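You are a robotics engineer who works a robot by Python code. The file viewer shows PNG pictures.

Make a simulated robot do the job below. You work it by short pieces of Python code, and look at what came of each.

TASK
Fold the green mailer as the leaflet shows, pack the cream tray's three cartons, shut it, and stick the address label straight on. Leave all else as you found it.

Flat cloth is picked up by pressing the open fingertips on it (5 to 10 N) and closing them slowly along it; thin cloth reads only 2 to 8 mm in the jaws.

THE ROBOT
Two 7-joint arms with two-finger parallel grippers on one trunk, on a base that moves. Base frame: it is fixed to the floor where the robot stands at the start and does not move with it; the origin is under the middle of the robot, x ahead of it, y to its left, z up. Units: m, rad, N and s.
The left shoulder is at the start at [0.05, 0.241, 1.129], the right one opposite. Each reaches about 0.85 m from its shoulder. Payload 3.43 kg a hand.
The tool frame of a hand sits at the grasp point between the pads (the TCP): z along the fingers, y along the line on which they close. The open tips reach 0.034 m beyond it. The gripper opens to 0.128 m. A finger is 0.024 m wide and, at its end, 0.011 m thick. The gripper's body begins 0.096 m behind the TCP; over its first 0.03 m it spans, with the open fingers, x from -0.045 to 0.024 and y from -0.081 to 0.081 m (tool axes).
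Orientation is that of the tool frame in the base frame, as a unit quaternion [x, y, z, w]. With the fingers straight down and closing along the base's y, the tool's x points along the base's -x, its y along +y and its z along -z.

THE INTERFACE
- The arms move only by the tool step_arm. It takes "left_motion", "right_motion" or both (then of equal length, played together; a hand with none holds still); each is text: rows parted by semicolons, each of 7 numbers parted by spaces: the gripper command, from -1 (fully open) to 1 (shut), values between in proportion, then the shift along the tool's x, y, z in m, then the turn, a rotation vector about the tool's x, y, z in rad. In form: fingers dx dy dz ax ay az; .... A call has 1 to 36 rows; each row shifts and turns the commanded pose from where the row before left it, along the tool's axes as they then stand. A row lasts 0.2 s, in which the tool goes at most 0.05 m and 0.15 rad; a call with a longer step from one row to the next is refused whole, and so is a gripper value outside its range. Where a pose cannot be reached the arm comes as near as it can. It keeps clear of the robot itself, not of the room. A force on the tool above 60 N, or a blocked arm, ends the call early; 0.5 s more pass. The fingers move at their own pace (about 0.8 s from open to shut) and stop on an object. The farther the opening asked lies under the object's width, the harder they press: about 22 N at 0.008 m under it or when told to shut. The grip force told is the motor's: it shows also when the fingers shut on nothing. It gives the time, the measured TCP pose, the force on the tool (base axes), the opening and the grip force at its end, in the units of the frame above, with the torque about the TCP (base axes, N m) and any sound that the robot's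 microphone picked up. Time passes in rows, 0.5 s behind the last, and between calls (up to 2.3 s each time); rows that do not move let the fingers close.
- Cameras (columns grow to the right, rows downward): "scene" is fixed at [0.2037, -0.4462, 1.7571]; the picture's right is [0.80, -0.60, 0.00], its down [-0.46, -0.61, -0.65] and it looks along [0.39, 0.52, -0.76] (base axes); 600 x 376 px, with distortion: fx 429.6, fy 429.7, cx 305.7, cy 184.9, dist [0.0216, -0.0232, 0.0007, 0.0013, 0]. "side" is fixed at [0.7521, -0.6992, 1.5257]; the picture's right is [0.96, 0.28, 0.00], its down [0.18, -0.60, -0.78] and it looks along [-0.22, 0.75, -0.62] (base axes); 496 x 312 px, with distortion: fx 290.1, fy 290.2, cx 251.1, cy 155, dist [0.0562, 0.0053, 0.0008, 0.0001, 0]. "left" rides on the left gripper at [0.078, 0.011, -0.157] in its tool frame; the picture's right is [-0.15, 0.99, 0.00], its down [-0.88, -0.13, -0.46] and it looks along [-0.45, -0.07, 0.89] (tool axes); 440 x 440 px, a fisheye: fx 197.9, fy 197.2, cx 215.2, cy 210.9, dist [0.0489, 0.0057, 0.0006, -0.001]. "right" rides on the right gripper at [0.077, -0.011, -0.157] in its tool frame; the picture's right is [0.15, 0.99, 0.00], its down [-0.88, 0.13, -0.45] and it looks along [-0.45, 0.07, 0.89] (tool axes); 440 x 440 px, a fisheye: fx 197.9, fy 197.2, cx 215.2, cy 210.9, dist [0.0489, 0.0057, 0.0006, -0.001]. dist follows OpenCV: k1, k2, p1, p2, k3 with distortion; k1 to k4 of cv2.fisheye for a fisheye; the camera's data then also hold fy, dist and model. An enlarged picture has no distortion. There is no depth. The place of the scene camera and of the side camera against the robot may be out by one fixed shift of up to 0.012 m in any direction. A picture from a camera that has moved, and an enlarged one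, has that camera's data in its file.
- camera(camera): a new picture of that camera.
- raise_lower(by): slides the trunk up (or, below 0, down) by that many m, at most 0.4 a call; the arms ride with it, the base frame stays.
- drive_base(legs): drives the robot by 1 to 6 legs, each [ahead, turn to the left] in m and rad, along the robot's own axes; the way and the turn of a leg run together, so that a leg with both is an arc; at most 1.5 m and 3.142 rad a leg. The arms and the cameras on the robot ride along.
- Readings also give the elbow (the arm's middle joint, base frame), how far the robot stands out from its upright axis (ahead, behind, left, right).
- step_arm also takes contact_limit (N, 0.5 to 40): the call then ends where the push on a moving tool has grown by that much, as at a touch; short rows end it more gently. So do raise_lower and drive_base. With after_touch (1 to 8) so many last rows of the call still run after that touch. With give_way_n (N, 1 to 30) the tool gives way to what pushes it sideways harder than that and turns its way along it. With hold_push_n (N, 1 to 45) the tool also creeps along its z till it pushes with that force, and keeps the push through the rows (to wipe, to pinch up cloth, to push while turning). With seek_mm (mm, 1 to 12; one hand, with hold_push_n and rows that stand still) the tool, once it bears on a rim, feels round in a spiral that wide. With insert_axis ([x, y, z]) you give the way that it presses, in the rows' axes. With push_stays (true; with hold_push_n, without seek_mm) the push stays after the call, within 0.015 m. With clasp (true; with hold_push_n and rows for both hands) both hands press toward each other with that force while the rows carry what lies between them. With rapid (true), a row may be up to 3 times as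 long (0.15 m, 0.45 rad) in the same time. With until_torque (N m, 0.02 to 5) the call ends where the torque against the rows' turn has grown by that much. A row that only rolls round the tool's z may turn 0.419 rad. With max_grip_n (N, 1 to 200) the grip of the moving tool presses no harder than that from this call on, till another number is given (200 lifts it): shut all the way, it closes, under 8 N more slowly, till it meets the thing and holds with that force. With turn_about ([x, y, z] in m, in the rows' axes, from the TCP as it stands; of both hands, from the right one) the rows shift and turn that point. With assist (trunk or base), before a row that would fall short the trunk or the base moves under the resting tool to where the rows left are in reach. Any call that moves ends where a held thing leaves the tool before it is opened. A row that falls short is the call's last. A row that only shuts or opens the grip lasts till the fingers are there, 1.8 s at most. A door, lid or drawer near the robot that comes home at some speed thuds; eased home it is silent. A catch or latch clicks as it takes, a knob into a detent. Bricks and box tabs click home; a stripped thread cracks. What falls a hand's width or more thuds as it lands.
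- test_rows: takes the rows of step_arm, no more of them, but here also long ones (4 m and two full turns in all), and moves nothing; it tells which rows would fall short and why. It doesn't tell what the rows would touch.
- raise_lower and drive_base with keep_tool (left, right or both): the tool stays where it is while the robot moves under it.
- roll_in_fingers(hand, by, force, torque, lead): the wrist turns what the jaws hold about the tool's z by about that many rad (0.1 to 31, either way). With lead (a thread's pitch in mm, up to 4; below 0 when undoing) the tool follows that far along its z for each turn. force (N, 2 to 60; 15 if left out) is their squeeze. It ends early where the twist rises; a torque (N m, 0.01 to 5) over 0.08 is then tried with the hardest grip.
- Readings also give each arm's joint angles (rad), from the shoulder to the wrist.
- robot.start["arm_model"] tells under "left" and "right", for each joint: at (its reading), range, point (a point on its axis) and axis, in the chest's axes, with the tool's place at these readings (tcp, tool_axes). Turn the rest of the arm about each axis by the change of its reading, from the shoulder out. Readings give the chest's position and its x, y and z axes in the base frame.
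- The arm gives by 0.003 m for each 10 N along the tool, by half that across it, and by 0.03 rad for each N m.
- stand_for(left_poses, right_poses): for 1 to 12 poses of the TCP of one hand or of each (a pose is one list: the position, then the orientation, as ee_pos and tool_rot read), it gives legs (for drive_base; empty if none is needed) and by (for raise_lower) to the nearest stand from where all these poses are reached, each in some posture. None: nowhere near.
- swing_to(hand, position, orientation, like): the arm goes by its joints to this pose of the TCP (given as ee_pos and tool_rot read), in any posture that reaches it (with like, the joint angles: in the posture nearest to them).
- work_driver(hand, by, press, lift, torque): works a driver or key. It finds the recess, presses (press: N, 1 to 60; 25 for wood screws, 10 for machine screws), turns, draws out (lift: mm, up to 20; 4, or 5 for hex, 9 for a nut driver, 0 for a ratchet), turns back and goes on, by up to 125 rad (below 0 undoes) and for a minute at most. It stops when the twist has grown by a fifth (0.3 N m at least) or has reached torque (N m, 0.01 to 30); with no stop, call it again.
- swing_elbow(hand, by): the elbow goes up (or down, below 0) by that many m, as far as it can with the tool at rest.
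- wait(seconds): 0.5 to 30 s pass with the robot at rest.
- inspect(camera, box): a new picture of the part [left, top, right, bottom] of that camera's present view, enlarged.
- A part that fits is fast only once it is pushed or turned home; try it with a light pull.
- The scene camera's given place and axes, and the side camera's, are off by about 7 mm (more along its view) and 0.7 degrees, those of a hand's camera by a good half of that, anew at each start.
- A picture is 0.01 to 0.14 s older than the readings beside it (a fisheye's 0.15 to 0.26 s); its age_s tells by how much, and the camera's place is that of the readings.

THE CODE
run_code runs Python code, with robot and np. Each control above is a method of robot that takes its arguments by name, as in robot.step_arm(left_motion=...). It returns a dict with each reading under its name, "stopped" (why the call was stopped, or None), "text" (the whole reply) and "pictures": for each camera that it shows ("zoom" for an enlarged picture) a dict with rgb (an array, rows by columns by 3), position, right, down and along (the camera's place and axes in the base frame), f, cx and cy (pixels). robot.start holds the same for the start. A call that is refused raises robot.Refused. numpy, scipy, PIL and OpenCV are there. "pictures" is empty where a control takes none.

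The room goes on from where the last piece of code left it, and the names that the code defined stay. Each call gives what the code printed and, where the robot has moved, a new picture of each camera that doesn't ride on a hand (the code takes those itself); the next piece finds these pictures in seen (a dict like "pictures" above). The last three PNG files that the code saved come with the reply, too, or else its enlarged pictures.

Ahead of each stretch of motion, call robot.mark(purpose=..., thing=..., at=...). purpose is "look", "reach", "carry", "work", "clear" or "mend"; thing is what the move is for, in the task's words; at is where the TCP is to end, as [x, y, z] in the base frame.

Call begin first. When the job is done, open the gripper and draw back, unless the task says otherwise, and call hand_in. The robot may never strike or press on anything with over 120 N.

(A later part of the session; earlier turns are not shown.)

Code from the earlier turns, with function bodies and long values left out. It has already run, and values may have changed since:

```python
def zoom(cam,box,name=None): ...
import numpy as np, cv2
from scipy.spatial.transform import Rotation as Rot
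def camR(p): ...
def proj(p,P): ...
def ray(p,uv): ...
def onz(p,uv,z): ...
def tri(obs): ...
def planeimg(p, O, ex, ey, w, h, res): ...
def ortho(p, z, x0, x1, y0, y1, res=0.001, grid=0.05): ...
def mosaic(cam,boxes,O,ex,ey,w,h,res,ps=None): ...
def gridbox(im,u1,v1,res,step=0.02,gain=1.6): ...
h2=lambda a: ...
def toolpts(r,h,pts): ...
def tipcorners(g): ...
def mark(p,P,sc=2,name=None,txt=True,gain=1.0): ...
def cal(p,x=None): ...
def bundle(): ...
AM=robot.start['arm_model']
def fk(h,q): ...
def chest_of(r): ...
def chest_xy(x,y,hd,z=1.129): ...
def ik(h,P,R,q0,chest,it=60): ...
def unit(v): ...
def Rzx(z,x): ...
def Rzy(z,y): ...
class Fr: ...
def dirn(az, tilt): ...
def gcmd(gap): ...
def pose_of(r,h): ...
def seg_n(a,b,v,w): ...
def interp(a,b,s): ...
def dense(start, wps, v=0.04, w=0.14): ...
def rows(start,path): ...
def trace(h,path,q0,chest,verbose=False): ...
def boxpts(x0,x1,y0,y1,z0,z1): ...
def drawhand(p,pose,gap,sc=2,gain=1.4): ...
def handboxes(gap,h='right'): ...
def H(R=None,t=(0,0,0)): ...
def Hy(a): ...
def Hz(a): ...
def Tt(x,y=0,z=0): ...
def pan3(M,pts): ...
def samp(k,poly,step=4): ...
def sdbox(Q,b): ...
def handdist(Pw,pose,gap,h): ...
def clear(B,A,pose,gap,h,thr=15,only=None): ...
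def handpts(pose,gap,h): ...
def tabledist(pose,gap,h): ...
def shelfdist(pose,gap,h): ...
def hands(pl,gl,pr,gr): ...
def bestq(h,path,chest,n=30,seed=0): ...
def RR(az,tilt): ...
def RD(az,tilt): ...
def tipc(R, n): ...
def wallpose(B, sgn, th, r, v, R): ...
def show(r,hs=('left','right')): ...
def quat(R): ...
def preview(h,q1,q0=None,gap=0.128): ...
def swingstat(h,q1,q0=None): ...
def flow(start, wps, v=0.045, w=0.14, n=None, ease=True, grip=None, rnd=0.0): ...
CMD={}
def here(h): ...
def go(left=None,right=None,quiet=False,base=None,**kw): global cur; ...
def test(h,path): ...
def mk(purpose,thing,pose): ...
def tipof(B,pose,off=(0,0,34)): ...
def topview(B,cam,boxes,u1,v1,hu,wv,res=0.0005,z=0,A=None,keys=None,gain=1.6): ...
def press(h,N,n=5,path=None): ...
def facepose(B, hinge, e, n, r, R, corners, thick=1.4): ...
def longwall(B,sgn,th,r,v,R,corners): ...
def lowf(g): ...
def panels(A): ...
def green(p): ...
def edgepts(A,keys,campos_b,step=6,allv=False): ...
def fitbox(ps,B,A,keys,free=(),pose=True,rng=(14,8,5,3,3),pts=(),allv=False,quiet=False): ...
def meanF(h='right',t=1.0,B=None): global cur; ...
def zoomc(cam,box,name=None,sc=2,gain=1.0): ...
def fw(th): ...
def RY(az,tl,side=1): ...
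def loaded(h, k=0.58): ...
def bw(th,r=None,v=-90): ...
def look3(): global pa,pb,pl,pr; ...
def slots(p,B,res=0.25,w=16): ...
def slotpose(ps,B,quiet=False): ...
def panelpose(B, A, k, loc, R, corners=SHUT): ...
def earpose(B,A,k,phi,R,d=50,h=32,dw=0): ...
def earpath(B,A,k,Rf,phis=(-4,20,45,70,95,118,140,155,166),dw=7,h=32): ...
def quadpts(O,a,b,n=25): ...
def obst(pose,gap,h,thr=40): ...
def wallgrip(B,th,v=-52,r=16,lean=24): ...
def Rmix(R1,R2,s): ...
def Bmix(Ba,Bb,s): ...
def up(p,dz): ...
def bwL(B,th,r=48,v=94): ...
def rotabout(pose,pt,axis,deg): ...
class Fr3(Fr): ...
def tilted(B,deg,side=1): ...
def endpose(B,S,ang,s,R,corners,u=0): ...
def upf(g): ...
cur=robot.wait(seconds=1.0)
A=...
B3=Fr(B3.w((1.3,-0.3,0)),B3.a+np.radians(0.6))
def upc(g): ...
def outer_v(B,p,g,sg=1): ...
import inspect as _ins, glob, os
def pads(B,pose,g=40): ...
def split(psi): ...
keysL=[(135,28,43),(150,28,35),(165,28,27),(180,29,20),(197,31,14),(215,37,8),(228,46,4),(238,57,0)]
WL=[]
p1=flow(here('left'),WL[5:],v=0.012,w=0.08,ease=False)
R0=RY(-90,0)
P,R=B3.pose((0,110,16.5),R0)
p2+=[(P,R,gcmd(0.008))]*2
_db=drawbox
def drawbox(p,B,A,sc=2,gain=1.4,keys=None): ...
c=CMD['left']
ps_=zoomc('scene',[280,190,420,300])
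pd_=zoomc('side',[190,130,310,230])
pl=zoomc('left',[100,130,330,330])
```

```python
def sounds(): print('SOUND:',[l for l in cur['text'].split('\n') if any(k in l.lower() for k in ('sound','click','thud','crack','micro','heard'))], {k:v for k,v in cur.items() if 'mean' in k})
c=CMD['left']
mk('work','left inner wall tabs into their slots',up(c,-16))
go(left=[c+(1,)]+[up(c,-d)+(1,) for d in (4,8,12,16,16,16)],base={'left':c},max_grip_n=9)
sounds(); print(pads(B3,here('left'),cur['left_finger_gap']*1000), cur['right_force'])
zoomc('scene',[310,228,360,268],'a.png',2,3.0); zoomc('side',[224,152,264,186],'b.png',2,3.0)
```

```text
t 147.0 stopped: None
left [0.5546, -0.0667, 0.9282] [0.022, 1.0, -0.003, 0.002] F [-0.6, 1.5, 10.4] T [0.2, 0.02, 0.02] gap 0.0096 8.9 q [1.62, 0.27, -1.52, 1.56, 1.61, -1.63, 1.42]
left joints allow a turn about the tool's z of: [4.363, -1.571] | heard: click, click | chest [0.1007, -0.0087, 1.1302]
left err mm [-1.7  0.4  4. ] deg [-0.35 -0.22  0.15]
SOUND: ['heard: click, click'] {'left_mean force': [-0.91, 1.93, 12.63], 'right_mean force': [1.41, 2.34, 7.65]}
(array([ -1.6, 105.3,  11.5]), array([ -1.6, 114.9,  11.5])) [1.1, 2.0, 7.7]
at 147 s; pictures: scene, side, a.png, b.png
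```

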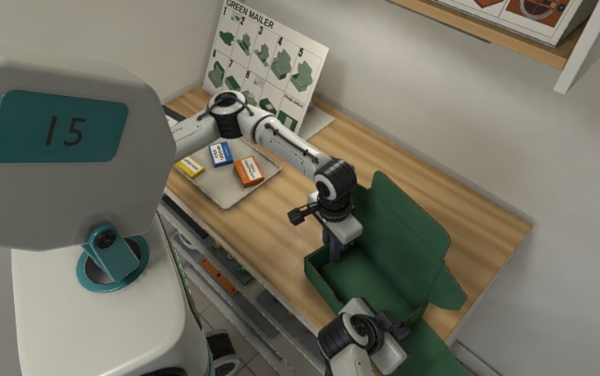

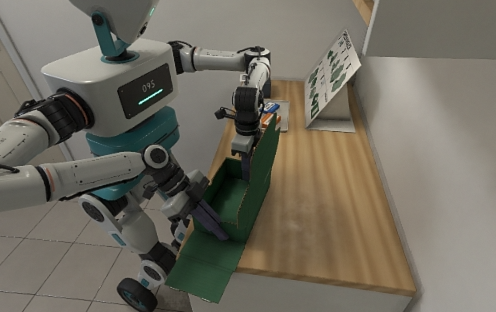

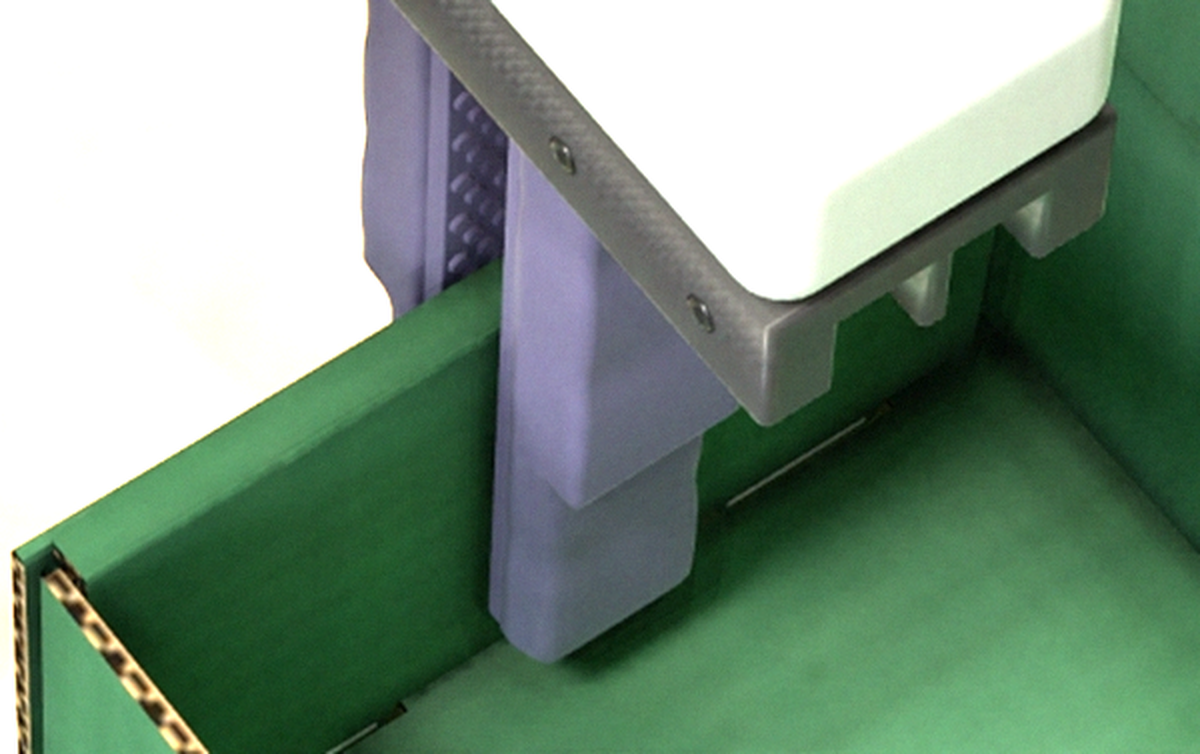

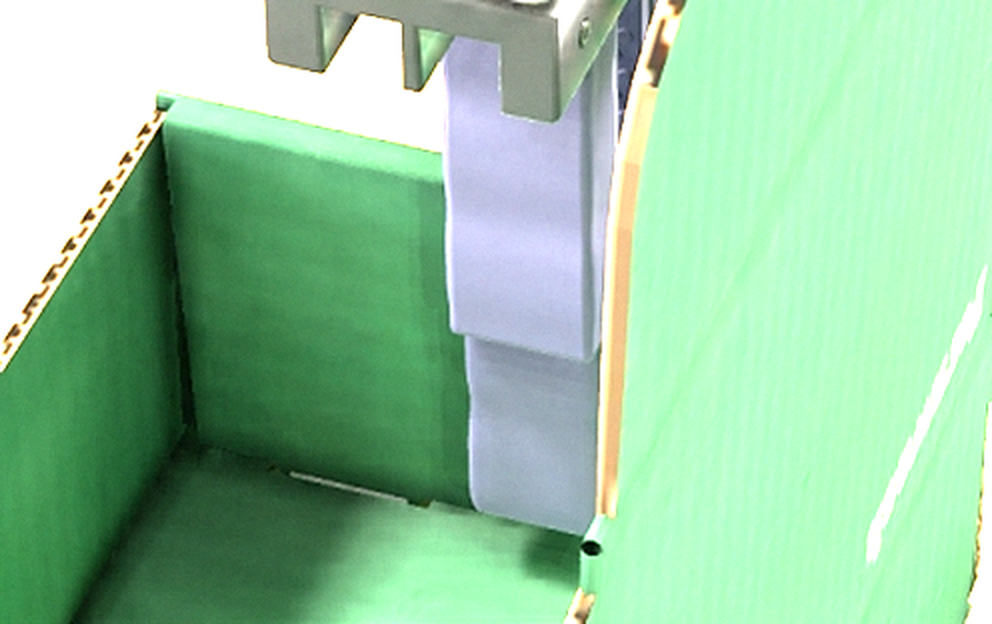

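```python
A.update(outL=90,stripL=90,inL=90)
ps_=zoomc('scene',[280,160,500,376]); pd_=zoomc('side',[150,100,340,312])
B4,A4=fitbox([ps_,pd_],B3,A,['outR','inR','lid','tuck','flapL','flapR','front'],free=['back','lid','front'])
print(B4.O,np.degrees(B4.a))
drawbox(ps_,B4,A4).save('a.png'); drawbox(pd_,B4,A4).save('b.png')
UR=[(x,20+y,34) for x in(-12,12) for y in(0,9)]
def RW(az,tl): return RY(az,tl,-1)
def padsR(B,pose,g=40): return tipof(B,pose,(0,g/2,34)),tipof(B,pose,(0,-g/2,34))
Bx=B4
c=here('right')
k0=up(c,6); k1=(c[0]+Bx.R@np.array([-0.02,0,0.085]),Bx.R@Rmix(RD(0,38),RW(72,68),0.12)) if True else None
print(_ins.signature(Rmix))
keysR=[((27,4,3),38,75,68,-22),((55,8,6),32,82,62,-12),((78,11,8),28,88,55,-3),((90,18,13),28,90,50,0)]
WR=[]
k2=Bx.pose((-30,-235,75),RW(62,56),(0,29,34)); k3=Bx.pose((-36,-288,5),RW(70,68),(0,29,34)); k4=Bx.pose((-32,-278,-20),RW(72,70),(0,29,34)); k5=Bx.pose((-28,-240,-18),RW(72,70),(0,29,34))
for ang,s,az,tl,u in keysR:
    p,A2=endpose(Bx,'R',ang,s,RW(az,tl),UR,u=u); WR.append(p)
    print(ang,padsR(Bx,p),clear(Bx,{**A,**A2},p,0.04,'right',thr=15),tabledist(p,0.04,'right'))
pathA=flow(c,[k0,k1,k2,k3,k4,k5],v=0.04,w=0.14,rnd=0.012)
tr=trace('right',pathA+flow(k5,WR,v=0.02),cur['right_joint angles'],chest_of(cur))
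for p,t in zip(pathA+flow(k5,WR,v=0.02),tr): print(tipof(Bx,p),t[0].round(2),round(t[1],4),round(t[3].min(),2),tabledist(p,0.04,'right'),clear(Bx,A,p,0.04,'right',thr=10))
```

```text
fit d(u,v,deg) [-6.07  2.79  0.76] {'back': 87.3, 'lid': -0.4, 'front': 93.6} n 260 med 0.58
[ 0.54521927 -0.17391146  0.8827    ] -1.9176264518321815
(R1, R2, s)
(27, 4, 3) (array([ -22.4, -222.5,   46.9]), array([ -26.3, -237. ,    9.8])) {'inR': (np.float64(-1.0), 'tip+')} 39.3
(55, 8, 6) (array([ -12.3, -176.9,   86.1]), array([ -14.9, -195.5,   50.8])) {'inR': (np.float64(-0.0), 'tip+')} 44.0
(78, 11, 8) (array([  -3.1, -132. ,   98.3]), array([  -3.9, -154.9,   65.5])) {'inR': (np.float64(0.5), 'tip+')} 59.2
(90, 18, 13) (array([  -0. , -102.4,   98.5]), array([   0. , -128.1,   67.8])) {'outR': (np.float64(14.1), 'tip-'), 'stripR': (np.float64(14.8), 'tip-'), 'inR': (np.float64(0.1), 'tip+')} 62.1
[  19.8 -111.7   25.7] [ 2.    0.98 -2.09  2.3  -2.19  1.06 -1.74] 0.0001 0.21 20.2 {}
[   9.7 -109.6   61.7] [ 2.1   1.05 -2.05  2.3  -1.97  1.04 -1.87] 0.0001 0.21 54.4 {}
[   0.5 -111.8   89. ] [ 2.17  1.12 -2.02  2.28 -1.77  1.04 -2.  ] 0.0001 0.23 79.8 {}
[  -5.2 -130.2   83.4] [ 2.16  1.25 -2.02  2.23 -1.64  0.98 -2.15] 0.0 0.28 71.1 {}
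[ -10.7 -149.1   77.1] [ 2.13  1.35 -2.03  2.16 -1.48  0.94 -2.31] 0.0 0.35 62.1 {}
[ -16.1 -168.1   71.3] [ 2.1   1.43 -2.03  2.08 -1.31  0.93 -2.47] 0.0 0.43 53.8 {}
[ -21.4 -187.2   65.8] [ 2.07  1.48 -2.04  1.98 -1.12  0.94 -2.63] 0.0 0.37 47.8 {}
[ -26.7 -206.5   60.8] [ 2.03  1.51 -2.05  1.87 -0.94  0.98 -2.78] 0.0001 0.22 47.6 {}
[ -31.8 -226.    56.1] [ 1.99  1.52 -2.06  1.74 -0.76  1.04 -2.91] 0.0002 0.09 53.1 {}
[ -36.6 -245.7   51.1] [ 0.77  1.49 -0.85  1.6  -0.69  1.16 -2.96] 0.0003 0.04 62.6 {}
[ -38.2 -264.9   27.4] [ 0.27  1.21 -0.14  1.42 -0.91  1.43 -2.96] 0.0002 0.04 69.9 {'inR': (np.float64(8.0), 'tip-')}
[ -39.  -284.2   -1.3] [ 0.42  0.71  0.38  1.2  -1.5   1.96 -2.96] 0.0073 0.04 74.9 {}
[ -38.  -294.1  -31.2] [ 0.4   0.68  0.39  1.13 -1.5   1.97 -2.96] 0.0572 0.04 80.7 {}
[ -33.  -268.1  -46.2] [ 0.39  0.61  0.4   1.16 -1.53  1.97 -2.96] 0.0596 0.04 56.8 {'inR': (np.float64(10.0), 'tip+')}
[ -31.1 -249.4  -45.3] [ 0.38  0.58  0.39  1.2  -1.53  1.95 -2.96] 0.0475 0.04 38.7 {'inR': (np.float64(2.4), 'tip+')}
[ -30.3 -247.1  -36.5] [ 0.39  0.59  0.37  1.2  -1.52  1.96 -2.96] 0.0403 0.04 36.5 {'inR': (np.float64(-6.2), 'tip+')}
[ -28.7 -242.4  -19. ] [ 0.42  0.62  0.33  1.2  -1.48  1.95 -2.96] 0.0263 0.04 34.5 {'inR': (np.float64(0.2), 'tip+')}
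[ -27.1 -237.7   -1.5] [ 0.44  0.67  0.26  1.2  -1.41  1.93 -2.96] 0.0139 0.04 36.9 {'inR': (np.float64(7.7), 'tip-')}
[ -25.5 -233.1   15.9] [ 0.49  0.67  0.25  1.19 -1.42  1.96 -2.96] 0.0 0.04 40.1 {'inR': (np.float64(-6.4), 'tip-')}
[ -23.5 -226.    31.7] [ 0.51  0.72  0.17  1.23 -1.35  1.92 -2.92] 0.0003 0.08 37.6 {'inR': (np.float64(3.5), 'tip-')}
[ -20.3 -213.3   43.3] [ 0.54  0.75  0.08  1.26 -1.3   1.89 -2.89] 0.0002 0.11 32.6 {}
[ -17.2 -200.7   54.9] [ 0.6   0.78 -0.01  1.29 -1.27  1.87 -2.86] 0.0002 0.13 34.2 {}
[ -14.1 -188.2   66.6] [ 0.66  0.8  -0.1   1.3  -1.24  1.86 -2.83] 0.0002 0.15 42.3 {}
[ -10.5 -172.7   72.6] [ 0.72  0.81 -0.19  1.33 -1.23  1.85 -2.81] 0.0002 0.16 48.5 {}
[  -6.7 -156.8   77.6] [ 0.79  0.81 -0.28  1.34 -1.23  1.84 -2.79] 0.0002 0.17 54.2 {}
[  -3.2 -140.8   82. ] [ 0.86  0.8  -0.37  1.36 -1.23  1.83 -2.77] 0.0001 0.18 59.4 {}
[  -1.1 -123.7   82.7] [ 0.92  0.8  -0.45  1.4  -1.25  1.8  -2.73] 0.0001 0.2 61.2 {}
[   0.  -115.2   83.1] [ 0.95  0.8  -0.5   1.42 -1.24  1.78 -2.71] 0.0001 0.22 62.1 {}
at 147 s; pictures: a.png, b.png
```

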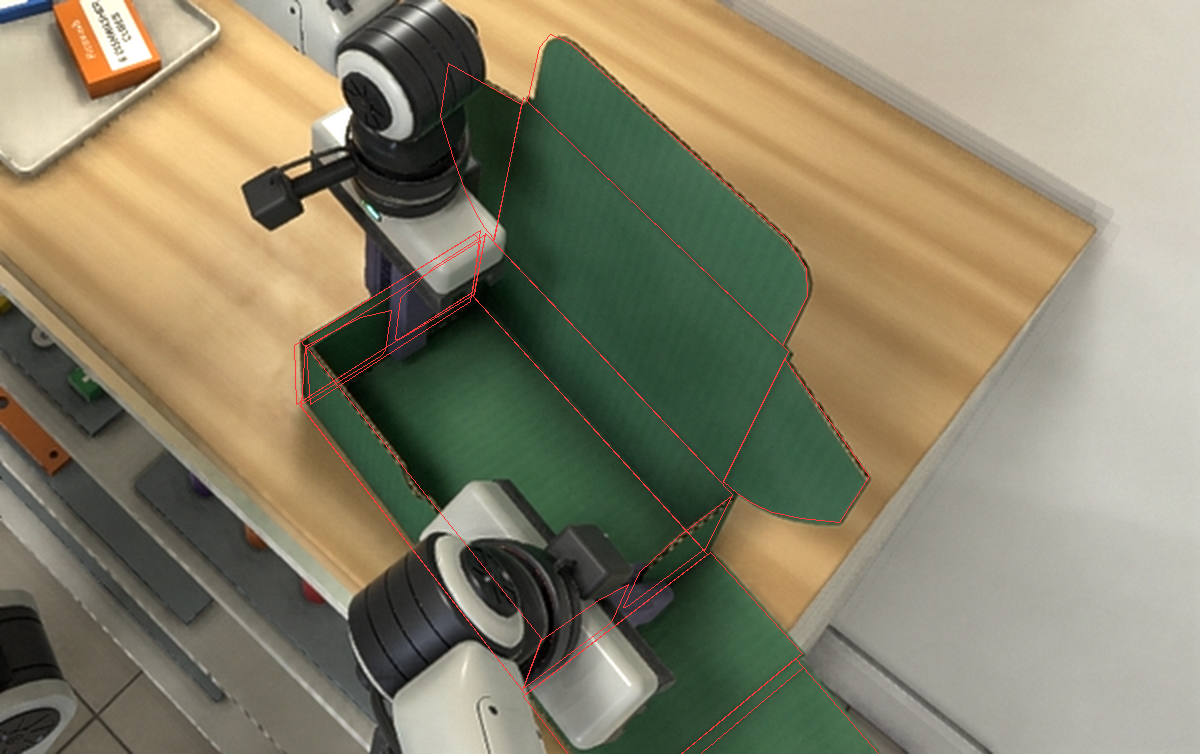

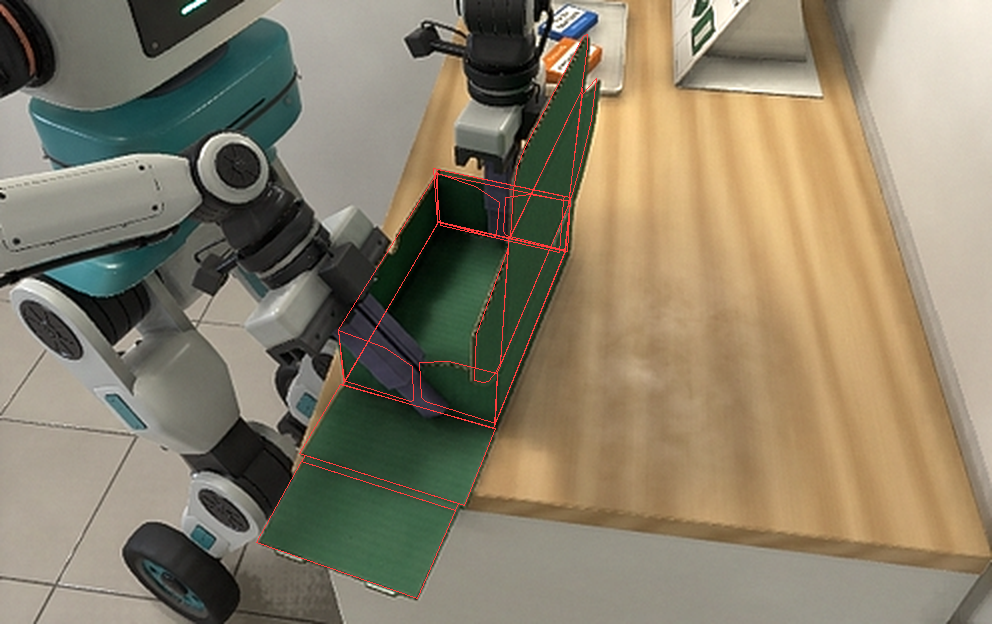

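```python
print(np.round(AM['right']['range'],2).tolist())
Bx=Fr(B3.w((-2,0,0)),B3.a)
def RW(tl,lean): 
    R=RY(90,tl,1); 
    for s in (1,-1):
        R2=R@Rot.from_euler('y',s*lean,degrees=True).as_matrix()
        if R2[0,2]>=0: return R2
UP=upc(40); OFFU=(0,-29,34)
c=here('right')
k0=up(c,7); k1=(c[0]+Bx.R@np.array([-0.025,0,0.088]),c[1])
k2=Bx.pose((-25,-200,110),Rmix(RD(0,38),RW(68,22),0.55),(0,0,34)); k3=Bx.pose((-36,-290,20),RW(68,22),OFFU); k4=Bx.pose((-34,-283,-26),RW(72,22),OFFU); k5=Bx.pose((-26,-240,-24),RW(72,22),OFFU)
keysR=[((12,2,2),42,72,22,-24),((27,4,3),38,69,22,-20),((42,6,5),35,66,21,-15),((56,8,6),32,62,20,-10),((78,11,8),28,55,19,-3),((90,18,13),28,50,18,0)]
WR=[]
for ang,s,tl,ln,u in keysR:
    p,A2=endpose(Bx,'R',ang,s,RW(tl,ln),UP,u=u); WR.append(p)
    print(ang,pads(Bx,p),clear(Bx,{**A,**A2},p,0.04,'right',thr=15),tabledist(p,0.04,'right'))
WR2=[]
for psi,s,tl in keysL:
    p,A2=endpose(Bx,'R',split(psi),s,RW(tl,18),UP,u=4); WR2.append(p)
    print(psi,pads(Bx,p),clear(Bx,{**A,**A2},p,0.04,'right',thr=25,only=['lid','tuck','flapR','front','back','outR','floor']),hands(here('left'),0.01,p,0.04))
pathA=flow(c,[k0,k1,k2,k3,k4,k5],v=0.04,w=0.14,rnd=0.012)
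full=pathA+flow(k5,WR,v=0.03)+flow(WR[-1],WR2,v=0.03)
tr=trace('right',full,cur['right_joint angles'],chest_of(cur))
for i,(p,t) in enumerate(zip(full,tr)): print(tipof(Bx,p),t[0].round(2),round(t[1],4),round(t[3].min(),2),tabledist(p,0.04,'right'),clear(Bx,A,p,0.04,'right',thr=12) if i<len(pathA) else '')
```

```text
[[-1.15, 2.97], [-0.4, 2.57], [-2.57, 2.57], [0.03, 2.51], [-2.86, 2.86], [-2.01, 2.01], [-3.0, 3.0]]
(12, 2, 2) (array([ -24. , -234.5,   16.9]), array([ -24. , -246.9,  -21.2])) {'inR': (np.float64(-2.5), 'tip-')} 41.0
(27, 4, 3) (array([ -20. , -222.5,   47.7]), array([ -20. , -236.8,   10.3])) {'inR': (np.float64(-0.8), 'tip-')} 41.4
(42, 6, 5) (array([ -15. , -201.7,   73. ]), array([ -15. , -217.9,   36.5])) {'inR': (np.float64(-0.7), 'tip-')} 38.4
(56, 8, 6) (array([ -10. , -177.2,   89. ]), array([ -10. , -196. ,   53.7])) {'inR': (np.float64(0.3), 'tip-')} 45.3
(78, 11, 8) (array([  -3. , -134.8,  100.4]), array([  -3. , -157.7,   67.7])) {'inR': (np.float64(0.9), 'tip-')} 59.1
(90, 18, 13) (array([  -0. , -105.2,  100.8]), array([  -0. , -130.9,   70.2])) {'outR': (np.float64(14.2), 'tip+'), 'stripR': (np.float64(14.8), 'tip+'), 'inR': (np.float64(0.3), 'tip-')} 62.1
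135 (array([  4. , -97.9,  98.4]), array([   4. , -127.1,   71.2])) {'outR': (np.float64(10.9), 'tip+')} (np.float64(137.7), 'tip-')
150 (array([  4. , -91.1,  94.4]), array([   4. , -123.9,   71.5])) {'outR': (np.float64(8.1), 'tip+')} (np.float64(132.4), 'tip-')
165 (array([  4. , -85.8,  88.7]), array([   4. , -121.5,   70.5])) {'outR': (np.float64(6.1), 'tip+')} (np.float64(129.9), 'tip-')
180 (array([  4. , -81.6,  81.6]), array([   4. , -119.1,   67.9])) {'outR': (np.float64(4.3), 'tip+')} (np.float64(124.9), 'fing-')
197 (array([  4. , -78.9,  71.9]), array([   4. , -117.7,   62.2])) {'outR': (np.float64(3.0), 'tip+')} (np.float64(110.1), 'body')
215 (array([  4. , -76.7,  58.7]), array([   4. , -116.3,   53.1])) {'outR': (np.float64(1.9), 'tip+')} (np.float64(93.9), 'body')
228 (array([  4. , -75.4,  44.7]), array([   4. , -115.3,   41.9])) {'outR': (np.float64(1.1), 'tip+')} (np.float64(83.4), 'body')
238 (array([  4. , -75.3,  29.7]), array([   4. , -115.3,   29.7])) {'outR': (np.float64(1.3), 'fing+')} (np.float64(74.3), 'body')
[  16.8 -109.3   26.8] [ 2.    0.97 -2.09  2.31 -2.21  1.09 -1.72] 0.0001 0.2 21.9 {}
[   5.1 -109.3   64.9] [ 2.1   1.   -2.05  2.35 -2.07  1.14 -1.78] 0.0001 0.16 60.0 {}
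[  -4.3 -111.4   95.2] [ 2.18  1.04 -2.02  2.38 -1.97  1.17 -1.85] 0.0001 0.13 89.8 {}
[  -5.4 -121.1   97.3] [ 2.19  1.13 -2.05  2.43 -2.07  1.12 -1.98] 0.0001 0.08 89.3 {}
[  -6.6 -130.7   99. ] [ 2.19  1.24 -2.09  2.47 -2.16  1.06 -2.13] 0.0002 0.04 88.3 {}
[  -7.9 -140.   100.6] [ 2.19  1.35 -2.12  2.47 -2.22  0.97 -2.33] 0.0091 0.04 87.3 {}
[  -9.6 -149.1  102.2] [ 2.2   1.46 -2.16  2.47 -2.25  0.87 -2.54] 0.012 0.04 86.3 {}
[ -11.5 -158.1  103.8] [ 2.18  1.59 -2.18  2.47 -2.24  0.77 -2.79] 0.0082 0.04 85.5 {}
[ -13.7 -166.9  105.3] [ 1.13  1.68 -1.2   2.47 -2.25  0.57 -2.94] 0.0 0.05 84.7 {}
[ -16.2 -175.5  106.7] [ 0.51  1.84 -0.72  2.42 -2.4   0.26 -2.88] 0.0002 0.09 84.0 {}
[ -19.  -184.1  108. ] [ 0.46  1.91 -0.75  2.36 -2.57  0.05 -2.84] 0.0001 0.15 83.5 {}
[ -22.1 -192.7  109.2] [ 0.47  1.93 -0.82  2.29 -2.69 -0.12 -2.87] 0.0002 0.13 83.1 {}
[ -25.  -201.7  107.7] [ 0.48  1.92 -0.86  2.21 -2.77 -0.27 -2.94] 0.0002 0.07 80.6 {}
[ -25.7 -213.3   94.8] [ 0.39  1.9  -0.8   2.09 -2.82 -0.43 -2.96] 0.0257 0.04 69.9 {}
[ -26.6 -224.9   81.3] [ 0.19  1.89 -0.64  1.96 -2.82 -0.58 -2.96] 0.0724 0.04 62.9 {}
[ -27.7 -236.8   67.6] [-0.02  1.88 -0.46  1.82 -2.82 -0.74 -2.96] 0.1204 0.04 55.4 {}
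[ -29.  -248.7   53.6] [-0.29  1.87 -0.23  1.65 -2.82 -0.9  -2.96] 0.1686 0.04 54.7 {}
[ -30.5 -260.9   39.4] [-0.62  1.88  0.07  1.46 -2.82 -1.09 -2.96] 0.2157 0.04 62.7 {'inR': (np.float64(10.4), 'tip+')}
[ -32.2 -273.3   25. ] [-1.03  1.93  0.43  1.18 -2.82 -1.32 -2.96] 0.2589 0.04 75.2 {'inR': (np.float64(7.2), 'tip+')}
[ -33.9 -285.9   10.4] [-1.11  1.99  0.49  1.04 -2.82 -1.45 -2.96] 0.3027 0.04 84.6 {}
[ -35.6 -298.2   -5.1] [-1.11  2.03  0.49  0.96 -2.82 -1.54 -2.96] 0.3511 0.04 89.4 {}
[ -34.6 -294.8  -38.5] [-1.11  1.99  0.49  1.04 -2.82 -1.47 -2.96] 0.3803 0.04 83.7 {}
[ -29.6 -268.5  -52.5] [-1.11  1.99  0.49  1.13 -2.82 -1.37 -2.96] 0.3874 0.04 59.5 {}
[ -26.  -249.   -51.6] [-1.11  2.    0.5   1.18 -2.82 -1.32 -2.96] 0.3849 0.04 41.1 {'inR': (np.float64(7.3), 'fing-')}
[ -25.4 -246.6  -37.6] [-1.11  2.01  0.51  1.17 -2.82 -1.34 -2.96] 0.3745 0.04 38.9 
[ -24.3 -242.    -9.7] [-1.11  2.02  0.54  1.15 -2.82 -1.39 -2.96] 0.3542 0.04 39.3 
[ -21.6 -234.2   16.2] [-1.11  2.06  0.56  1.11 -2.82 -1.41 -2.96] 0.3365 0.04 43.5 
[ -18.  -221.6   39.5] [-1.11  2.12  0.56  1.08 -2.82 -1.43 -2.96] 0.3213 0.04 38.7 
[ -13.7 -203.9   59. ] [-0.87  2.14  0.39  1.29 -2.82 -1.28 -2.96] 0.3113 0.04 38.6 
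[  -9.2 -182.    72.8] [-0.7   2.21  0.27  1.45 -2.82 -1.14 -2.96] 0.2985 0.04 46.5 
[  -4.9 -157.    80.6] [-0.59  2.31  0.21  1.6  -2.82 -1.   -2.96] 0.2828 0.04 55.2 
[  -1.4 -131.2   84.8] [-0.53  2.42  0.19  1.71 -2.82 -0.87 -2.96] 0.2634 0.04 60.6 
[  -0.  -118.1   85.5] [-0.51  2.48  0.19  1.75 -2.82 -0.81 -2.96] 0.2526 0.04 62.1 
[   2.  -115.2   85.1] [-0.49  2.53  0.18  1.78 -2.82 -0.78 -2.96] 0.2483 0.04 62.8 
[   4.  -110.1   83.9] [-0.46  2.53  0.17  1.81 -2.82 -0.74 -2.96] 0.2565 0.04 64.1 
[   4.  -106.1   81.7] [-0.44  2.53  0.16  1.85 -2.82 -0.7  -2.96] 0.2711 0.04 64.7 
[   4.  -102.7   78.2] [-0.42  2.53  0.15  1.89 -2.82 -0.65 -2.96] 0.2901 0.04 64.4 
[  4.  -99.6  72. ] [-0.41  2.53  0.14  1.94 -2.82 -0.59 -2.96] 0.3113 0.04 61.6 
[  4.  -97.3  60.9] [-0.42  2.53  0.14  1.99 -2.82 -0.5  -2.96] 0.3327 0.04 54.2 
[  4.  -95.3  41.8] [-0.46  2.53  0.13  2.06 -2.82 -0.37 -2.96] 0.3504 0.04 38.9 
[  4.  -95.3  29.7] [-0.49  2.53  0.13  2.1  -2.82 -0.28 -2.96] 0.3571 0.04 28.7
at 147 s; pictures: none, as the robot has not moved
```

```python
def flappose(B,S,phi,beta,gam,camlow,x0=46,y0=95,back=90):
    # pinch on the lid's flap S; phi: lid fold, beta: flap fold, gam: lean of the fingers off the flap's hinge
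    A2={'back':back,'lid':phi,'flap'+S:beta}; M=panels(A2)['flap'+S][0]; s=1 if S=='L' else -1
    ex,ey=M[:3,0],-s*M[:3,1]; g=np.radians(gam); z=-np.sin(g)*ex-np.cos(g)*ey; x=(np.cos(g)*ex-np.sin(g)*ey)*(1 if camlow else -1)
    return B.pose(M[:3,3]+ex*x0+ey*y0,Rzx(z,x))
def flappath(B,S,gam,camlow,phimax=52):
    return [flappose(B,S,0,b,gam,camlow) for b in (0,23,45,68,90)]+[flappose(B,S,p,90,gam,camlow) for p in np.linspace(13,phimax,4)]
ch=chest_of(cur)
for h,S in (('right','R'),('left','L')):
  for camlow in (1,0):
    for gam in (15,25):
      for du,dv,dz in ((0,0,0),(0,0,0.08),(50,0,0.08),(50,80,0.08),(0,80,0.08)):
        Bq=Fr(Bx.w((du,dv,0)),Bx.a); r=bestq(h,flappath(Bq,S,gam,camlow),(ch[0]+[0,0,dz],ch[1]),n=8)
        print(h,camlow,gam,(du,dv,dz),r[:1])
```

```text
right 1 15 (0, 0, 0) [(np.float64(0.153), np.float64(-0.04), [2.18, -0.32, 2.16, 1.02, 1.11, 1.75, 0.94], [2.31, -0.36, 2.53, 2.47, 2.57, 1.58, 0.6], np.float64(1.3))]
right 1 15 (0, 0, 0.08) [(np.float64(0.266), np.float64(-0.04), [1.94, 0.65, -1.91, 1.17, -1.01, 1.5, 1.91], [-1.11, 2.53, 0.31, 2.47, -0.24, -1.45, 2.44], np.float64(1.29))]
right 1 15 (50, 0, 0.08) [(np.float64(0.144), np.float64(-0.04), [1.65, -0.29, 1.33, 0.78, 1.93, 1.96, 1.03], [-0.21, -0.29, -0.2, 2.45, 2.82, 1.1, 2.96], np.float64(0.92))]
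right 1 15 (50, 80, 0.08) [(np.float64(0.243), np.float64(-0.04), [1.92, 0.35, -1.98, 0.89, -0.89, 1.48, 1.9], [1.92, 0.32, -2.5, 2.41, 0.14, -1.56, 2.43], np.float64(1.3))]
right 1 15 (0, 80, 0.08) [(np.float64(0.296), np.float64(-0.04), [2.04, 0.5, -2.08, 1.24, -0.86, 1.35, 2.02], [1.55, 0.53, -2.25, 2.47, -0.06, -1.78, 2.08], np.float64(1.19))]
right 1 25 (0, 0, 0) [(np.float64(0.151), np.float64(-0.04), [2.04, -0.27, 1.94, 0.97, 1.4, 1.94, 0.88], [2.02, -0.36, 2.53, 2.47, 2.82, 1.96, 0.55], np.float64(1.24))]
right 1 25 (0, 0, 0.08) [(np.float64(0.155), np.float64(-0.04), [1.83, -0.35, 1.76, 1.11, 1.61, 1.92, 0.77], [1.85, -0.36, 2.53, 2.47, 2.82, 1.97, 0.52], np.float64(1.28))]
right 1 25 (50, 0, 0.08) [(np.float64(0.156), np.float64(-0.04), [1.7, -0.18, 1.52, 0.69, 1.92, 1.96, 1.03], [1.91, -0.36, 2.53, 2.41, 2.82, 1.85, 0.56], np.float64(1.25))]
right 1 25 (50, 80, 0.08) [(np.float64(0.267), np.float64(-0.04), [1.89, 0.42, -2.0, 0.87, -0.73, 1.44, 1.79], [1.65, 0.42, -2.44, 2.36, -0.18, -1.76, 2.27], np.float64(1.22))]
right 1 25 (0, 80, 0.08) [(np.float64(0.142), np.float64(-0.04), [1.97, 0.6, -1.99, 1.23, -0.79, 1.34, 1.93], [1.19, 0.68, -2.1, 2.47, -0.53, -1.78, 1.82], np.float64(1.11))]
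right 0 15 (0, 0, 0) [(np.float64(0.118), np.float64(-0.04), [1.86, 0.6, -1.48, 1.02, -1.24, 1.82, -1.18], [1.92, 1.08, -2.11, 2.47, -2.82, 1.26, 1.71], np.float64(1.18))]
right 0 15 (0, 0, 0.08) [(np.float64(0.103), np.float64(-0.04), [1.76, 0.68, -1.57, 1.17, -1.24, 1.64, -1.17], [2.02, 0.38, -2.53, 2.47, -2.82, 1.59, 2.45], np.float64(1.22))]
right 0 15 (50, 0, 0.08) [(np.float64(0.035), np.float64(-0.04), [1.79, 0.47, -1.7, 0.78, -1.16, 1.64, -1.36], [-0.2, -0.36, 0.17, 2.44, -2.82, 1.12, -0.57], np.float64(0.92))]
right 0 15 (50, 80, 0.08) [(np.float64(0.024), np.float64(-0.04), [1.77, 0.38, -1.62, 0.89, -1.2, 1.6, -1.17], [2.04, 0.15, -2.53, 2.41, -2.82, 1.53, 2.58], np.float64(1.27))]
right 0 15 (0, 80, 0.08) [(np.float64(0.037), np.float64(-0.04), [1.67, 0.56, -1.4, 1.24, -1.34, 1.66, -0.97], [1.96, 0.07, -2.53, 2.47, -2.82, 1.73, 2.66], np.float64(1.24))]
right 0 25 (0, 0, 0) [(np.float64(0.135), np.float64(-0.04), [1.82, 0.65, -1.45, 0.97, -1.12, 1.79, -1.24], [2.14, 0.27, -2.53, 2.47, -2.82, 1.75, 2.58], np.float64(1.17))]
right 0 25 (0, 0, 0.08) [(np.float64(0.123), np.float64(-0.04), [1.73, 0.73, -1.58, 1.11, -1.09, 1.59, -1.28], [1.88, 0.13, -2.53, 2.47, -2.82, 1.94, 2.68], np.float64(1.25))]
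right 0 25 (50, 0, 0.08) [(np.float64(0.041), np.float64(-0.04), [1.71, 0.5, -1.56, 0.69, -1.12, 1.67, -1.45], [-0.34, -0.32, 0.07, 2.4, -2.82, 0.79, -0.57], np.float64(0.93))]
right 0 25 (50, 80, 0.08) [(np.float64(0.056), np.float64(-0.04), [1.74, 0.45, -1.63, 0.87, -1.04, 1.55, -1.26], [1.93, 0.0, -2.53, 2.36, -2.82, 1.78, 2.69], np.float64(1.26))]
right 0 25 (0, 80, 0.08) [(np.float64(0.051), np.float64(-0.04), [1.62, 0.63, -1.37, 1.23, -1.22, 1.59, -1.05], [1.86, -0.05, -2.53, 2.47, -2.82, 1.97, 2.75], np.float64(1.23))]
left 1 15 (0, 0, 0) [(np.float64(0.0), np.float64(-0.12), [2.08, 0.42, -1.81, 1.31, 2.17, -1.46, -0.59], [2.3, -0.28, -2.05, 2.25, 1.13, -1.64, 2.69], np.float64(1.27))]
left 1 15 (0, 0, 0.08) [(np.float64(0.0), np.float64(-0.08), [1.99, 0.45, -1.9, 1.43, 2.1, -1.28, -0.57], [1.92, -0.32, -2.2, 2.17, 0.89, -1.84, 2.73], np.float64(1.3))]
left 1 15 (50, 0, 0.08) [(np.float64(0.0), np.float64(-0.11), [1.96, 0.35, -1.94, 1.16, 2.17, -1.33, -0.74], [1.98, -0.26, -2.28, 2.1, 0.83, -1.67, 2.67], np.float64(1.32))]
left 1 15 (50, 80, 0.08) [(np.float64(0.0), np.float64(-0.16), [1.91, 0.57, -1.82, 1.27, 2.04, -1.41, -0.79], [1.99, -0.09, -2.41, 2.33, 0.68, -1.72, 2.76], np.float64(1.3))]
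left 1 15 (0, 80, 0.08) [(np.float64(0.0), np.float64(-0.06), [2.02, 0.67, -1.92, 1.54, 2.08, -1.32, -0.67], [1.87, -0.13, -2.31, 2.41, 0.73, -1.94, 2.8], np.float64(1.29))]
left 1 25 (0, 0, 0) [(np.float64(0.251), np.float64(-0.04), [1.87, 0.57, -1.51, 1.41, -1.12, 1.46, 2.59], [2.1, -0.36, -2.11, 2.23, 0.98, -1.93, 2.75], np.float64(1.21))]
left 1 25 (0, 0, 0.08) [(np.float64(0.024), np.float64(-0.04), [1.98, 0.58, -1.91, 1.52, 2.17, -1.13, -0.65], [1.82, -0.36, -2.3, 2.12, 0.77, -1.97, 2.77], np.float64(1.27))]
left 1 25 (50, 0, 0.08) [(np.float64(0.0), np.float64(-0.07), [1.93, 0.48, -1.91, 1.25, 2.23, -1.2, -0.8], [1.84, -0.33, -2.36, 2.04, 0.7, -1.88, 2.72], np.float64(1.27))]
left 1 25 (50, 80, 0.08) [(np.float64(0.0), np.float64(-0.04), [2.03, 0.64, -2.07, 1.32, 2.34, -1.2, -0.96], [1.83, -0.16, -2.48, 2.27, 0.56, -1.96, 2.82], np.float64(1.27))]
left 1 25 (0, 80, 0.08) [(np.float64(0.21), np.float64(-0.04), [1.97, 0.79, -1.88, 1.59, -1.0, 1.22, 2.39], [1.89, -0.33, -2.44, 2.33, 0.78, -1.97, 2.96], np.float64(1.29))]
left 0 15 (0, 0, 0) [(np.float64(0.0), np.float64(-0.13), [2.2, 0.38, -2.01, 1.31, -0.81, 1.37, -0.67], [2.28, -0.27, -2.05, 2.25, -2.02, 1.66, 2.68], np.float64(1.3))]
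left 0 15 (0, 0, 0.08) [(np.float64(0.0), np.float64(-0.11), [2.12, 0.4, -2.09, 1.43, -0.87, 1.18, -0.65], [1.88, -0.29, -2.19, 2.17, -2.29, 1.87, 2.7], np.float64(1.29))]
left 0 15 (50, 0, 0.08) [(np.float64(0.0), np.float64(-0.13), [1.87, 0.37, -1.78, 1.16, -1.11, 1.4, -0.7], [1.98, -0.27, -2.29, 2.1, -2.31, 1.66, 2.68], np.float64(1.3))]
left 0 15 (50, 80, 0.08) [(np.float64(0.0), np.float64(-0.17), [1.87, 0.58, -1.74, 1.27, -1.15, 1.45, -0.77], [1.95, -0.04, -2.38, 2.33, -2.5, 1.76, 2.71], np.float64(1.29))]
left 0 15 (0, 80, 0.08) [(np.float64(0.0), np.float64(-0.06), [1.9, 0.69, -1.74, 1.54, -1.17, 1.41, -0.62], [1.87, -0.13, -2.31, 2.41, -2.42, 1.94, 2.8], np.float64(1.29))]
left 0 25 (0, 0, 0) [(np.float64(0.0), np.float64(-0.04), [1.99, 0.56, -1.69, 1.41, -0.99, 1.37, -0.6], [2.11, -0.36, -2.11, 2.23, -2.16, 1.93, 2.76], np.float64(1.24))]
left 0 25 (0, 0, 0.08) [(np.float64(0.024), np.float64(-0.04), [1.87, 0.61, -1.74, 1.52, -1.09, 1.22, -0.59], [1.82, -0.36, -2.3, 2.12, -2.37, 1.97, 2.77], np.float64(1.27))]
left 0 25 (50, 0, 0.08) [(np.float64(0.0), np.float64(-0.08), [1.83, 0.5, -1.74, 1.25, -1.05, 1.28, -0.75], [1.83, -0.32, -2.36, 2.04, -2.45, 1.89, 2.71], np.float64(1.27))]
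left 0 25 (50, 80, 0.08) [(np.float64(0.0), np.float64(-0.05), [1.81, 0.69, -1.7, 1.32, -1.08, 1.35, -0.85], [1.83, -0.16, -2.48, 2.27, -2.58, 1.96, 2.82], np.float64(1.27))]
left 0 25 (0, 80, 0.08) [(np.float64(0.024), np.float64(-0.04), [1.84, 0.81, -1.69, 1.58, -1.11, 1.31, -0.7], [1.89, -0.33, -2.45, 2.34, -2.37, 1.97, 2.96], np.float64(1.27))]
at 147 s; pictures: none, as the robot has not moved
```

```python
def Rroll(R0,R1,s,sgn=0,sz=None):
    # from R0 to R1: z by the shortest way, the roll about z in the sense sgn
    z0,z1=R0[:,2],R1[:,2]; ax=np.cross(z0,z1); an=np.arctan2(np.linalg.norm(ax),z0@z1); ax=ax/max(np.linalg.norm(ax),1e-9)
    D=(Rot.from_rotvec(ax*an).as_matrix()@R0).T@R1; r=np.arctan2(D[1,0],D[0,0])
    if sgn and r*sgn<0: r+=2*np.pi*sgn
    return Rot.from_rotvec(ax*an*(s if sz is None else sz)).as_matrix()@R0@Rot.from_euler('z',r*s).as_matrix()
R0=Bx.R.T@c[1]; R1=RW(68,22)
for sg in (1,-1): print(sg,[Rroll(R0,R1,s,sg)[:,0].round(2) for s in (0,.25,.5,.75,1)])
k0=up(c,7); k1=(c[0]+Bx.R@np.array([-0.02,0,0.095]),c[1])
mid=[Bx.pose(t,Rroll(R0,R1,s,1,sz)) for t,s,sz in (((-10,-150,120),0.2,0.15),((-18,-195,115),0.42,0.35),((-26,-240,90),0.64,0.6),((-33,-280,50),0.84,0.85))]
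k3=Bx.pose((-36,-292,15),R1,OFFU)
pathA=flow(c,[k0,k1]+mid+[k3,k4,k5],v=0.04,w=0.148,rnd=0.012)
full=pathA+flow(k5,WR,v=0.03)+flow(WR[-1],WR2,v=0.03)
tr=trace('right',full,cur['right_joint angles'],chest_of(cur))
for i,(p,t) in enumerate(zip(full,tr)): print(i,tipof(Bx,p),t[0].round(2),round(t[1],4),round(t[3].min(),2),tabledist(p,0.04,'right'),clear(Bx,A,p,0.04,'right',thr=15) if i<len(pathA) else '')
test('right',pathA)
```

```text
1 [array([-0.77, -0.  , -0.63]), array([-0.58,  0.79, -0.22]), array([-0.06,  0.82,  0.57]), array([0.58, 0.18, 0.8 ]), array([ 0.93, -0.35,  0.14])]
-1 [array([-0.77, -0.  , -0.63]), array([-0.52, -0.56, -0.64]), array([ 0.06, -0.82, -0.57]), array([ 0.65, -0.69, -0.32]), array([ 0.93, -0.35,  0.14])]
0 [  17.9 -109.3   26.7] [ 2.    0.96 -2.09  2.31 -2.21  1.08 -1.72] 0.0001 0.21 21.8 {}
1 [   9.2 -109.3   64.9] [ 2.1   0.99 -2.05  2.34 -2.07  1.13 -1.79] 0.0001 0.18 60.0 {}
2 [   1.1 -110.    99.7] [ 2.19  1.02 -2.    2.34 -1.93  1.17 -1.84] 0.0001 0.17 94.5 {}
3 [  -1.6 -117.   105.5] [ 2.19  1.07 -1.99  2.34 -1.89  1.16 -1.78] 0.0001 0.17 97.4 {}
4 [  -3.7 -124.5  108.7] [ 2.19  1.13 -1.97  2.33 -1.85  1.14 -1.72] 0.0001 0.18 97.5 {}
5 [  -5.7 -132.1  111.9] [ 2.19  1.19 -1.96  2.33 -1.82  1.12 -1.65] 0.0001 0.19 98.1 {}
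6 [  -7.6 -139.7  115.3] [ 2.19  1.25 -1.95  2.32 -1.78  1.1  -1.59] 0.0001 0.19 99.3 {}
7 [  -9.4 -147.3  118.8] [ 2.19  1.31 -1.95  2.32 -1.75  1.08 -1.52] 0.0001 0.2 101.0 {}
8 [ -11.1 -154.9  119.2] [ 2.19  1.35 -1.94  2.3  -1.7   1.06 -1.46] 0.0001 0.22 100.4 {}
9 [ -12.6 -162.4  118.1] [ 2.18  1.4  -1.94  2.27 -1.65  1.04 -1.42] 0.0001 0.24 99.1 {}
10 [ -14.  -169.9  117.2] [ 2.18  1.44 -1.94  2.24 -1.59  1.02 -1.37] 0.0 0.27 98.5 {}
11 [ -15.4 -177.5  116.4] [ 2.17  1.48 -1.94  2.22 -1.54  1.   -1.32] 0.0 0.3 98.1 {}
12 [ -16.6 -185.   115.7] [ 2.17  1.52 -1.95  2.19 -1.48  0.98 -1.27] 0.0 0.32 96.2 {}
13 [ -17.7 -192.7  115.1] [ 2.16  1.56 -1.95  2.17 -1.43  0.96 -1.22] 0.0 0.35 95.1 {}
14 [ -19.1 -200.1  111.8] [ 2.15  1.58 -1.96  2.13 -1.35  0.95 -1.19] 0.0 0.39 92.1 {}
15 [ -20.7 -207.5  107.3] [ 2.14  1.6  -1.97  2.08 -1.27  0.95 -1.17] 0.0 0.44 89.0 {}
16 [ -22.1 -214.9  103.1] [ 2.13  1.61 -1.98  2.02 -1.18  0.95 -1.14] 0.0 0.49 86.7 {}
17 [ -23.4 -222.3   99. ] [ 2.11  1.62 -2.    1.97 -1.1   0.95 -1.11] 0.0 0.54 85.3 {}
18 [ -24.6 -229.8   95.1] [ 2.1   1.63 -2.02  1.92 -1.01  0.96 -1.09] 0.0 0.55 84.8 {}
19 [ -25.7 -237.3   91.3] [ 2.09  1.64 -2.04  1.87 -0.92  0.96 -1.06] 0.0 0.53 85.1 {}
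20 [ -27.  -244.6   85. ] [ 2.07  1.63 -2.06  1.81 -0.83  0.98 -1.03] 0.0 0.51 84.2 {}
21 [ -28.5 -251.7   77.5] [ 2.05  1.61 -2.09  1.74 -0.74  1.01 -1.01] 0.0 0.48 83.1 {}
22 [ -29.9 -258.9   70.2] [ 2.03  1.58 -2.12  1.66 -0.64  1.05 -0.99] 0.0 0.45 83.0 {}
23 [ -31.1 -266.1   63.1] [ 2.    1.56 -2.15  1.58 -0.54  1.09 -0.97] 0.0 0.42 83.9 {}
24 [ -32.2 -273.4   56.1] [ 1.96  1.52 -2.18  1.5  -0.43  1.13 -0.94] 0.0 0.39 85.9 {}
25 [ -33.1 -280.5   48.1] [ 1.92  1.49 -2.21  1.42 -0.32  1.17 -0.91] 0.0 0.36 87.9 {}
26 [ -34.  -285.8   34. ] [ 1.86  1.43 -2.24  1.33 -0.23  1.22 -0.88] 0.0 0.33 85.7 {}
27 [ -34.7 -291.    19.7] [ 1.78  1.38 -2.25  1.24 -0.13  1.28 -0.83] 0.0 0.32 85.2 {}
28 [ -35.4 -296.3    5.5] [ 1.69  1.32 -2.25  1.14 -0.04  1.35 -0.78] 0.0 0.31 86.8 {}
29 [ -35.9 -301.4   -8.8] [ 1.59  1.25 -2.25  1.03  0.05  1.42 -0.72] 0.0 0.32 90.4 {}
30 [ -34.7 -295.6  -39.7] [ 1.42  1.16 -2.23  0.91  0.19  1.49 -0.78] 0.0 0.33 84.4 {}
31 [ -29.6 -268.2  -52.5] [ 1.39  1.15 -2.23  0.99  0.22  1.41 -0.81] 0.0 0.34 59.2 {}
32 [ -26.  -249.   -51.6] [ 1.42  1.17 -2.23  1.08  0.2   1.34 -0.8 ] 0.0 0.34 41.1 {'inR': (np.float64(7.3), 'fing-')}
33 [ -25.4 -246.6  -37.6] [ 1.47  1.2  -2.23  1.13  0.17  1.32 -0.77] 0.0 0.34 38.9 
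34 [ -24.3 -242.    -9.7] [ 1.57  1.25 -2.23  1.21  0.11  1.28 -0.69] 0.0 0.34 39.3 
35 [ -21.6 -234.2   16.2] [ 1.68  1.31 -2.23  1.31  0.01  1.22 -0.59] 0.0 0.34 43.5 
36 [ -18.  -221.6   39.5] [ 1.79  1.34 -2.23  1.41 -0.1   1.17 -0.47] 0.0 0.34 38.7 
37 [ -13.7 -203.9   59. ] [ 1.89  1.35 -2.22  1.49 -0.2   1.11 -0.35] 0.0 0.34 38.6 
38 [  -9.2 -182.    72.8] [ 1.97  1.35 -2.22  1.58 -0.31  1.05 -0.22] 0.0 0.35 46.5 
39 [  -4.9 -157.    80.6] [ 2.04  1.32 -2.23  1.67 -0.42  0.98 -0.09] 0.0 0.34 55.2 
40 [  -1.4 -131.2   84.8] [ 2.1   1.27 -2.23  1.75 -0.53  0.91  0.05] 0.0 0.33 60.6 
41 [  -0.  -118.1   85.5] [ 2.12  1.24 -2.24  1.78 -0.58  0.88  0.11] 0.0 0.33 62.1 
42 [   2.  -115.2   85.1] [ 2.16  1.21 -2.24  1.81 -0.66  0.88  0.19] 0.0 0.32 62.8 
43 [   4.  -110.1   83.9] [ 2.22  1.16 -2.26  1.85 -0.8   0.87  0.34] 0.0 0.31 64.1 
44 [   4.  -106.1   81.7] [ 2.27  1.09 -2.27  1.9  -0.94  0.88  0.48] 0.0 0.29 64.7 
45 [   4.  -102.7   78.2] [ 2.3   1.02 -2.28  1.93 -1.07  0.9   0.62] 0.0 0.29 64.4 
46 [  4.  -99.6  72. ] [ 2.32  0.94 -2.28  1.96 -1.18  0.92  0.75] 0.0 0.29 61.6 
47 [  4.  -97.3  60.9] [ 2.32  0.84 -2.28  1.99 -1.29  0.95  0.87] 0.0 0.29 54.2 
48 [  4.  -95.3  41.8] [ 2.29  0.74 -2.29  2.01 -1.4   0.98  1.  ] 0.0 0.28 38.9 
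49 [  4.  -95.3  29.7] [ 2.26  0.69 -2.28  2.02 -1.47  1.    1.07] 0.0 0.29 28.7 
right 33 rows: every row is in reach
at 147 s; pictures: scene, side
```

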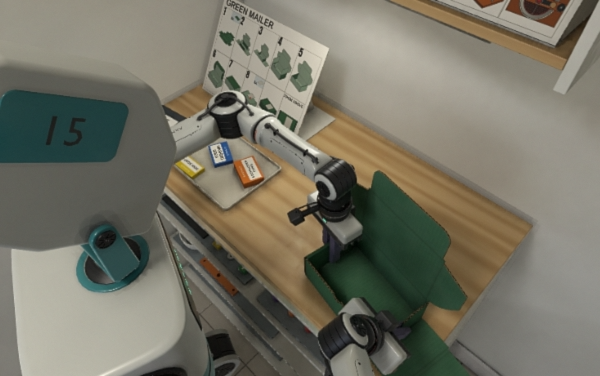

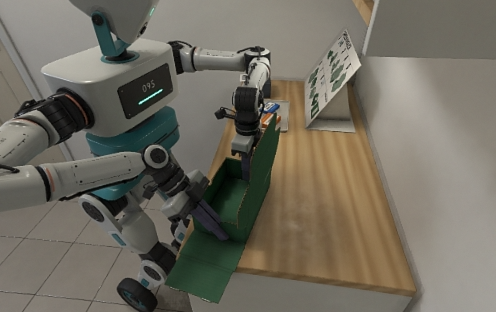

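```python
c=here('right'); base=(c[0]+np.array([-0.0008,-0.0012,-0.0043]),c[1]); G40=gcmd(0.04)
k1=(c[0]+Bx.R@np.array([-0.018,0,0.085]),c[1])
mk('clear','right ears of the mailer',k1)
go(left=[CMD['left']+(1,)],right=[c+(1,),c+(G40,)]+flow(c,[k1],v=0.04,grip=G40,ease=False),base={'left':CMD['left'],'right':base},max_grip_n=200)
R0=Bx.R.T@c[1]
mid=[Bx.pose(t,Rroll(R0,R1,s,1,sz)) for t,s,sz in (((-10,-150,115),0.2,0.15),((-18,-195,112),0.42,0.35),((-26,-240,90),0.64,0.6),((-33,-280,50),0.84,0.85))]
k4=Bx.pose((-34,-286,-26),RW(72,22),OFFU); k5=Bx.pose((-26,-242,-27),RW(72,22),OFFU)
pathA=flow(here('right'),mid+[k3,k4,k5],v=0.035,w=0.146,rnd=0.01)
print(len(pathA),[clear(Bx,A,p,0.04,'right',thr=12) for p in pathA])
mk('reach','right end wall of the mailer',k5)
go(right=pathA)
print(pads(Bx,here('right')),cur['left_force'])
ps_=zoomc('scene',[280,160,500,376]); pd_=zoomc('side',[130,100,340,312]); pr=zoomc('right',[60,60,380,380])
drawbox(ps_,Bx,A).save('a.png'); drawbox(pd_,Bx,A).save('b.png'); drawbox(pr,Bx,A).save('c.png')
```

```text
t 149.5 stopped: None
left [0.5547, -0.0666, 0.9278] [0.022, 1.0, 0.001, 0.001] F [-1.7, 2.9, 10.4] T [0.13, -0.05, -0.02] gap 0.0089 22.2 q [1.62, 0.26, -1.53, 1.55, 1.61, -1.63, 1.42]
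right [0.5253, -0.2876, 1.0022] [0.021, 0.944, -0.009, 0.33] F [0.2, 0.3, 0.4] T [0.03, -0.01, 0.01] gap 0.0396 0.1 q [2.18, 1.01, -2.01, 2.34, -1.94, 1.17, -1.85]
left joints allow a turn about the tool's z of: [4.363, -1.571] | right joints allow a turn about the tool's z of: [4.887, -1.222] | chest [0.1017, -0.0093, 1.1295]
left err mm [-1.6  0.5  3.6] deg [ 0.11 -0.12  0.15]
right err mm [ 0.1 -2.4  0.7] deg [-0.09  0.73 -0.04]
31 [{}, {}, {}, {}, {}, {}, {}, {}, {}, {}, {}, {}, {}, {}, {}, {}, {}, {}, {}, {}, {}, {}, {}, {}, {}, {}, {}, {}, {}, {}, {'inR': (np.float64(10.6), 'fing-')}]
t 156.2 stopped: None
right [0.4995, -0.454, 0.8373] [0.792, -0.131, 0.166, -0.573] F [-0.4, 0.3, -0.4] T [0.01, -0.02, 0.0] gap 0.0396 0.1 q [1.34, 1.17, -2.11, 1.06, 0.15, 1.34, -0.78]
right joints allow a turn about the tool's z of: [3.84, -2.269] | chest [0.1016, -0.0086, 1.1323]
right err mm [ 2.1  1.7 -0.6] deg [-0.03  0.2   0.09]
(array([ -24. , -242.9,  -36.2]), array([ -24.1, -255.3,  -74.2])) [-1.6, 3.8, 11.2]
at 156 s; pictures: scene, side, a.png, b.png, c.png
```

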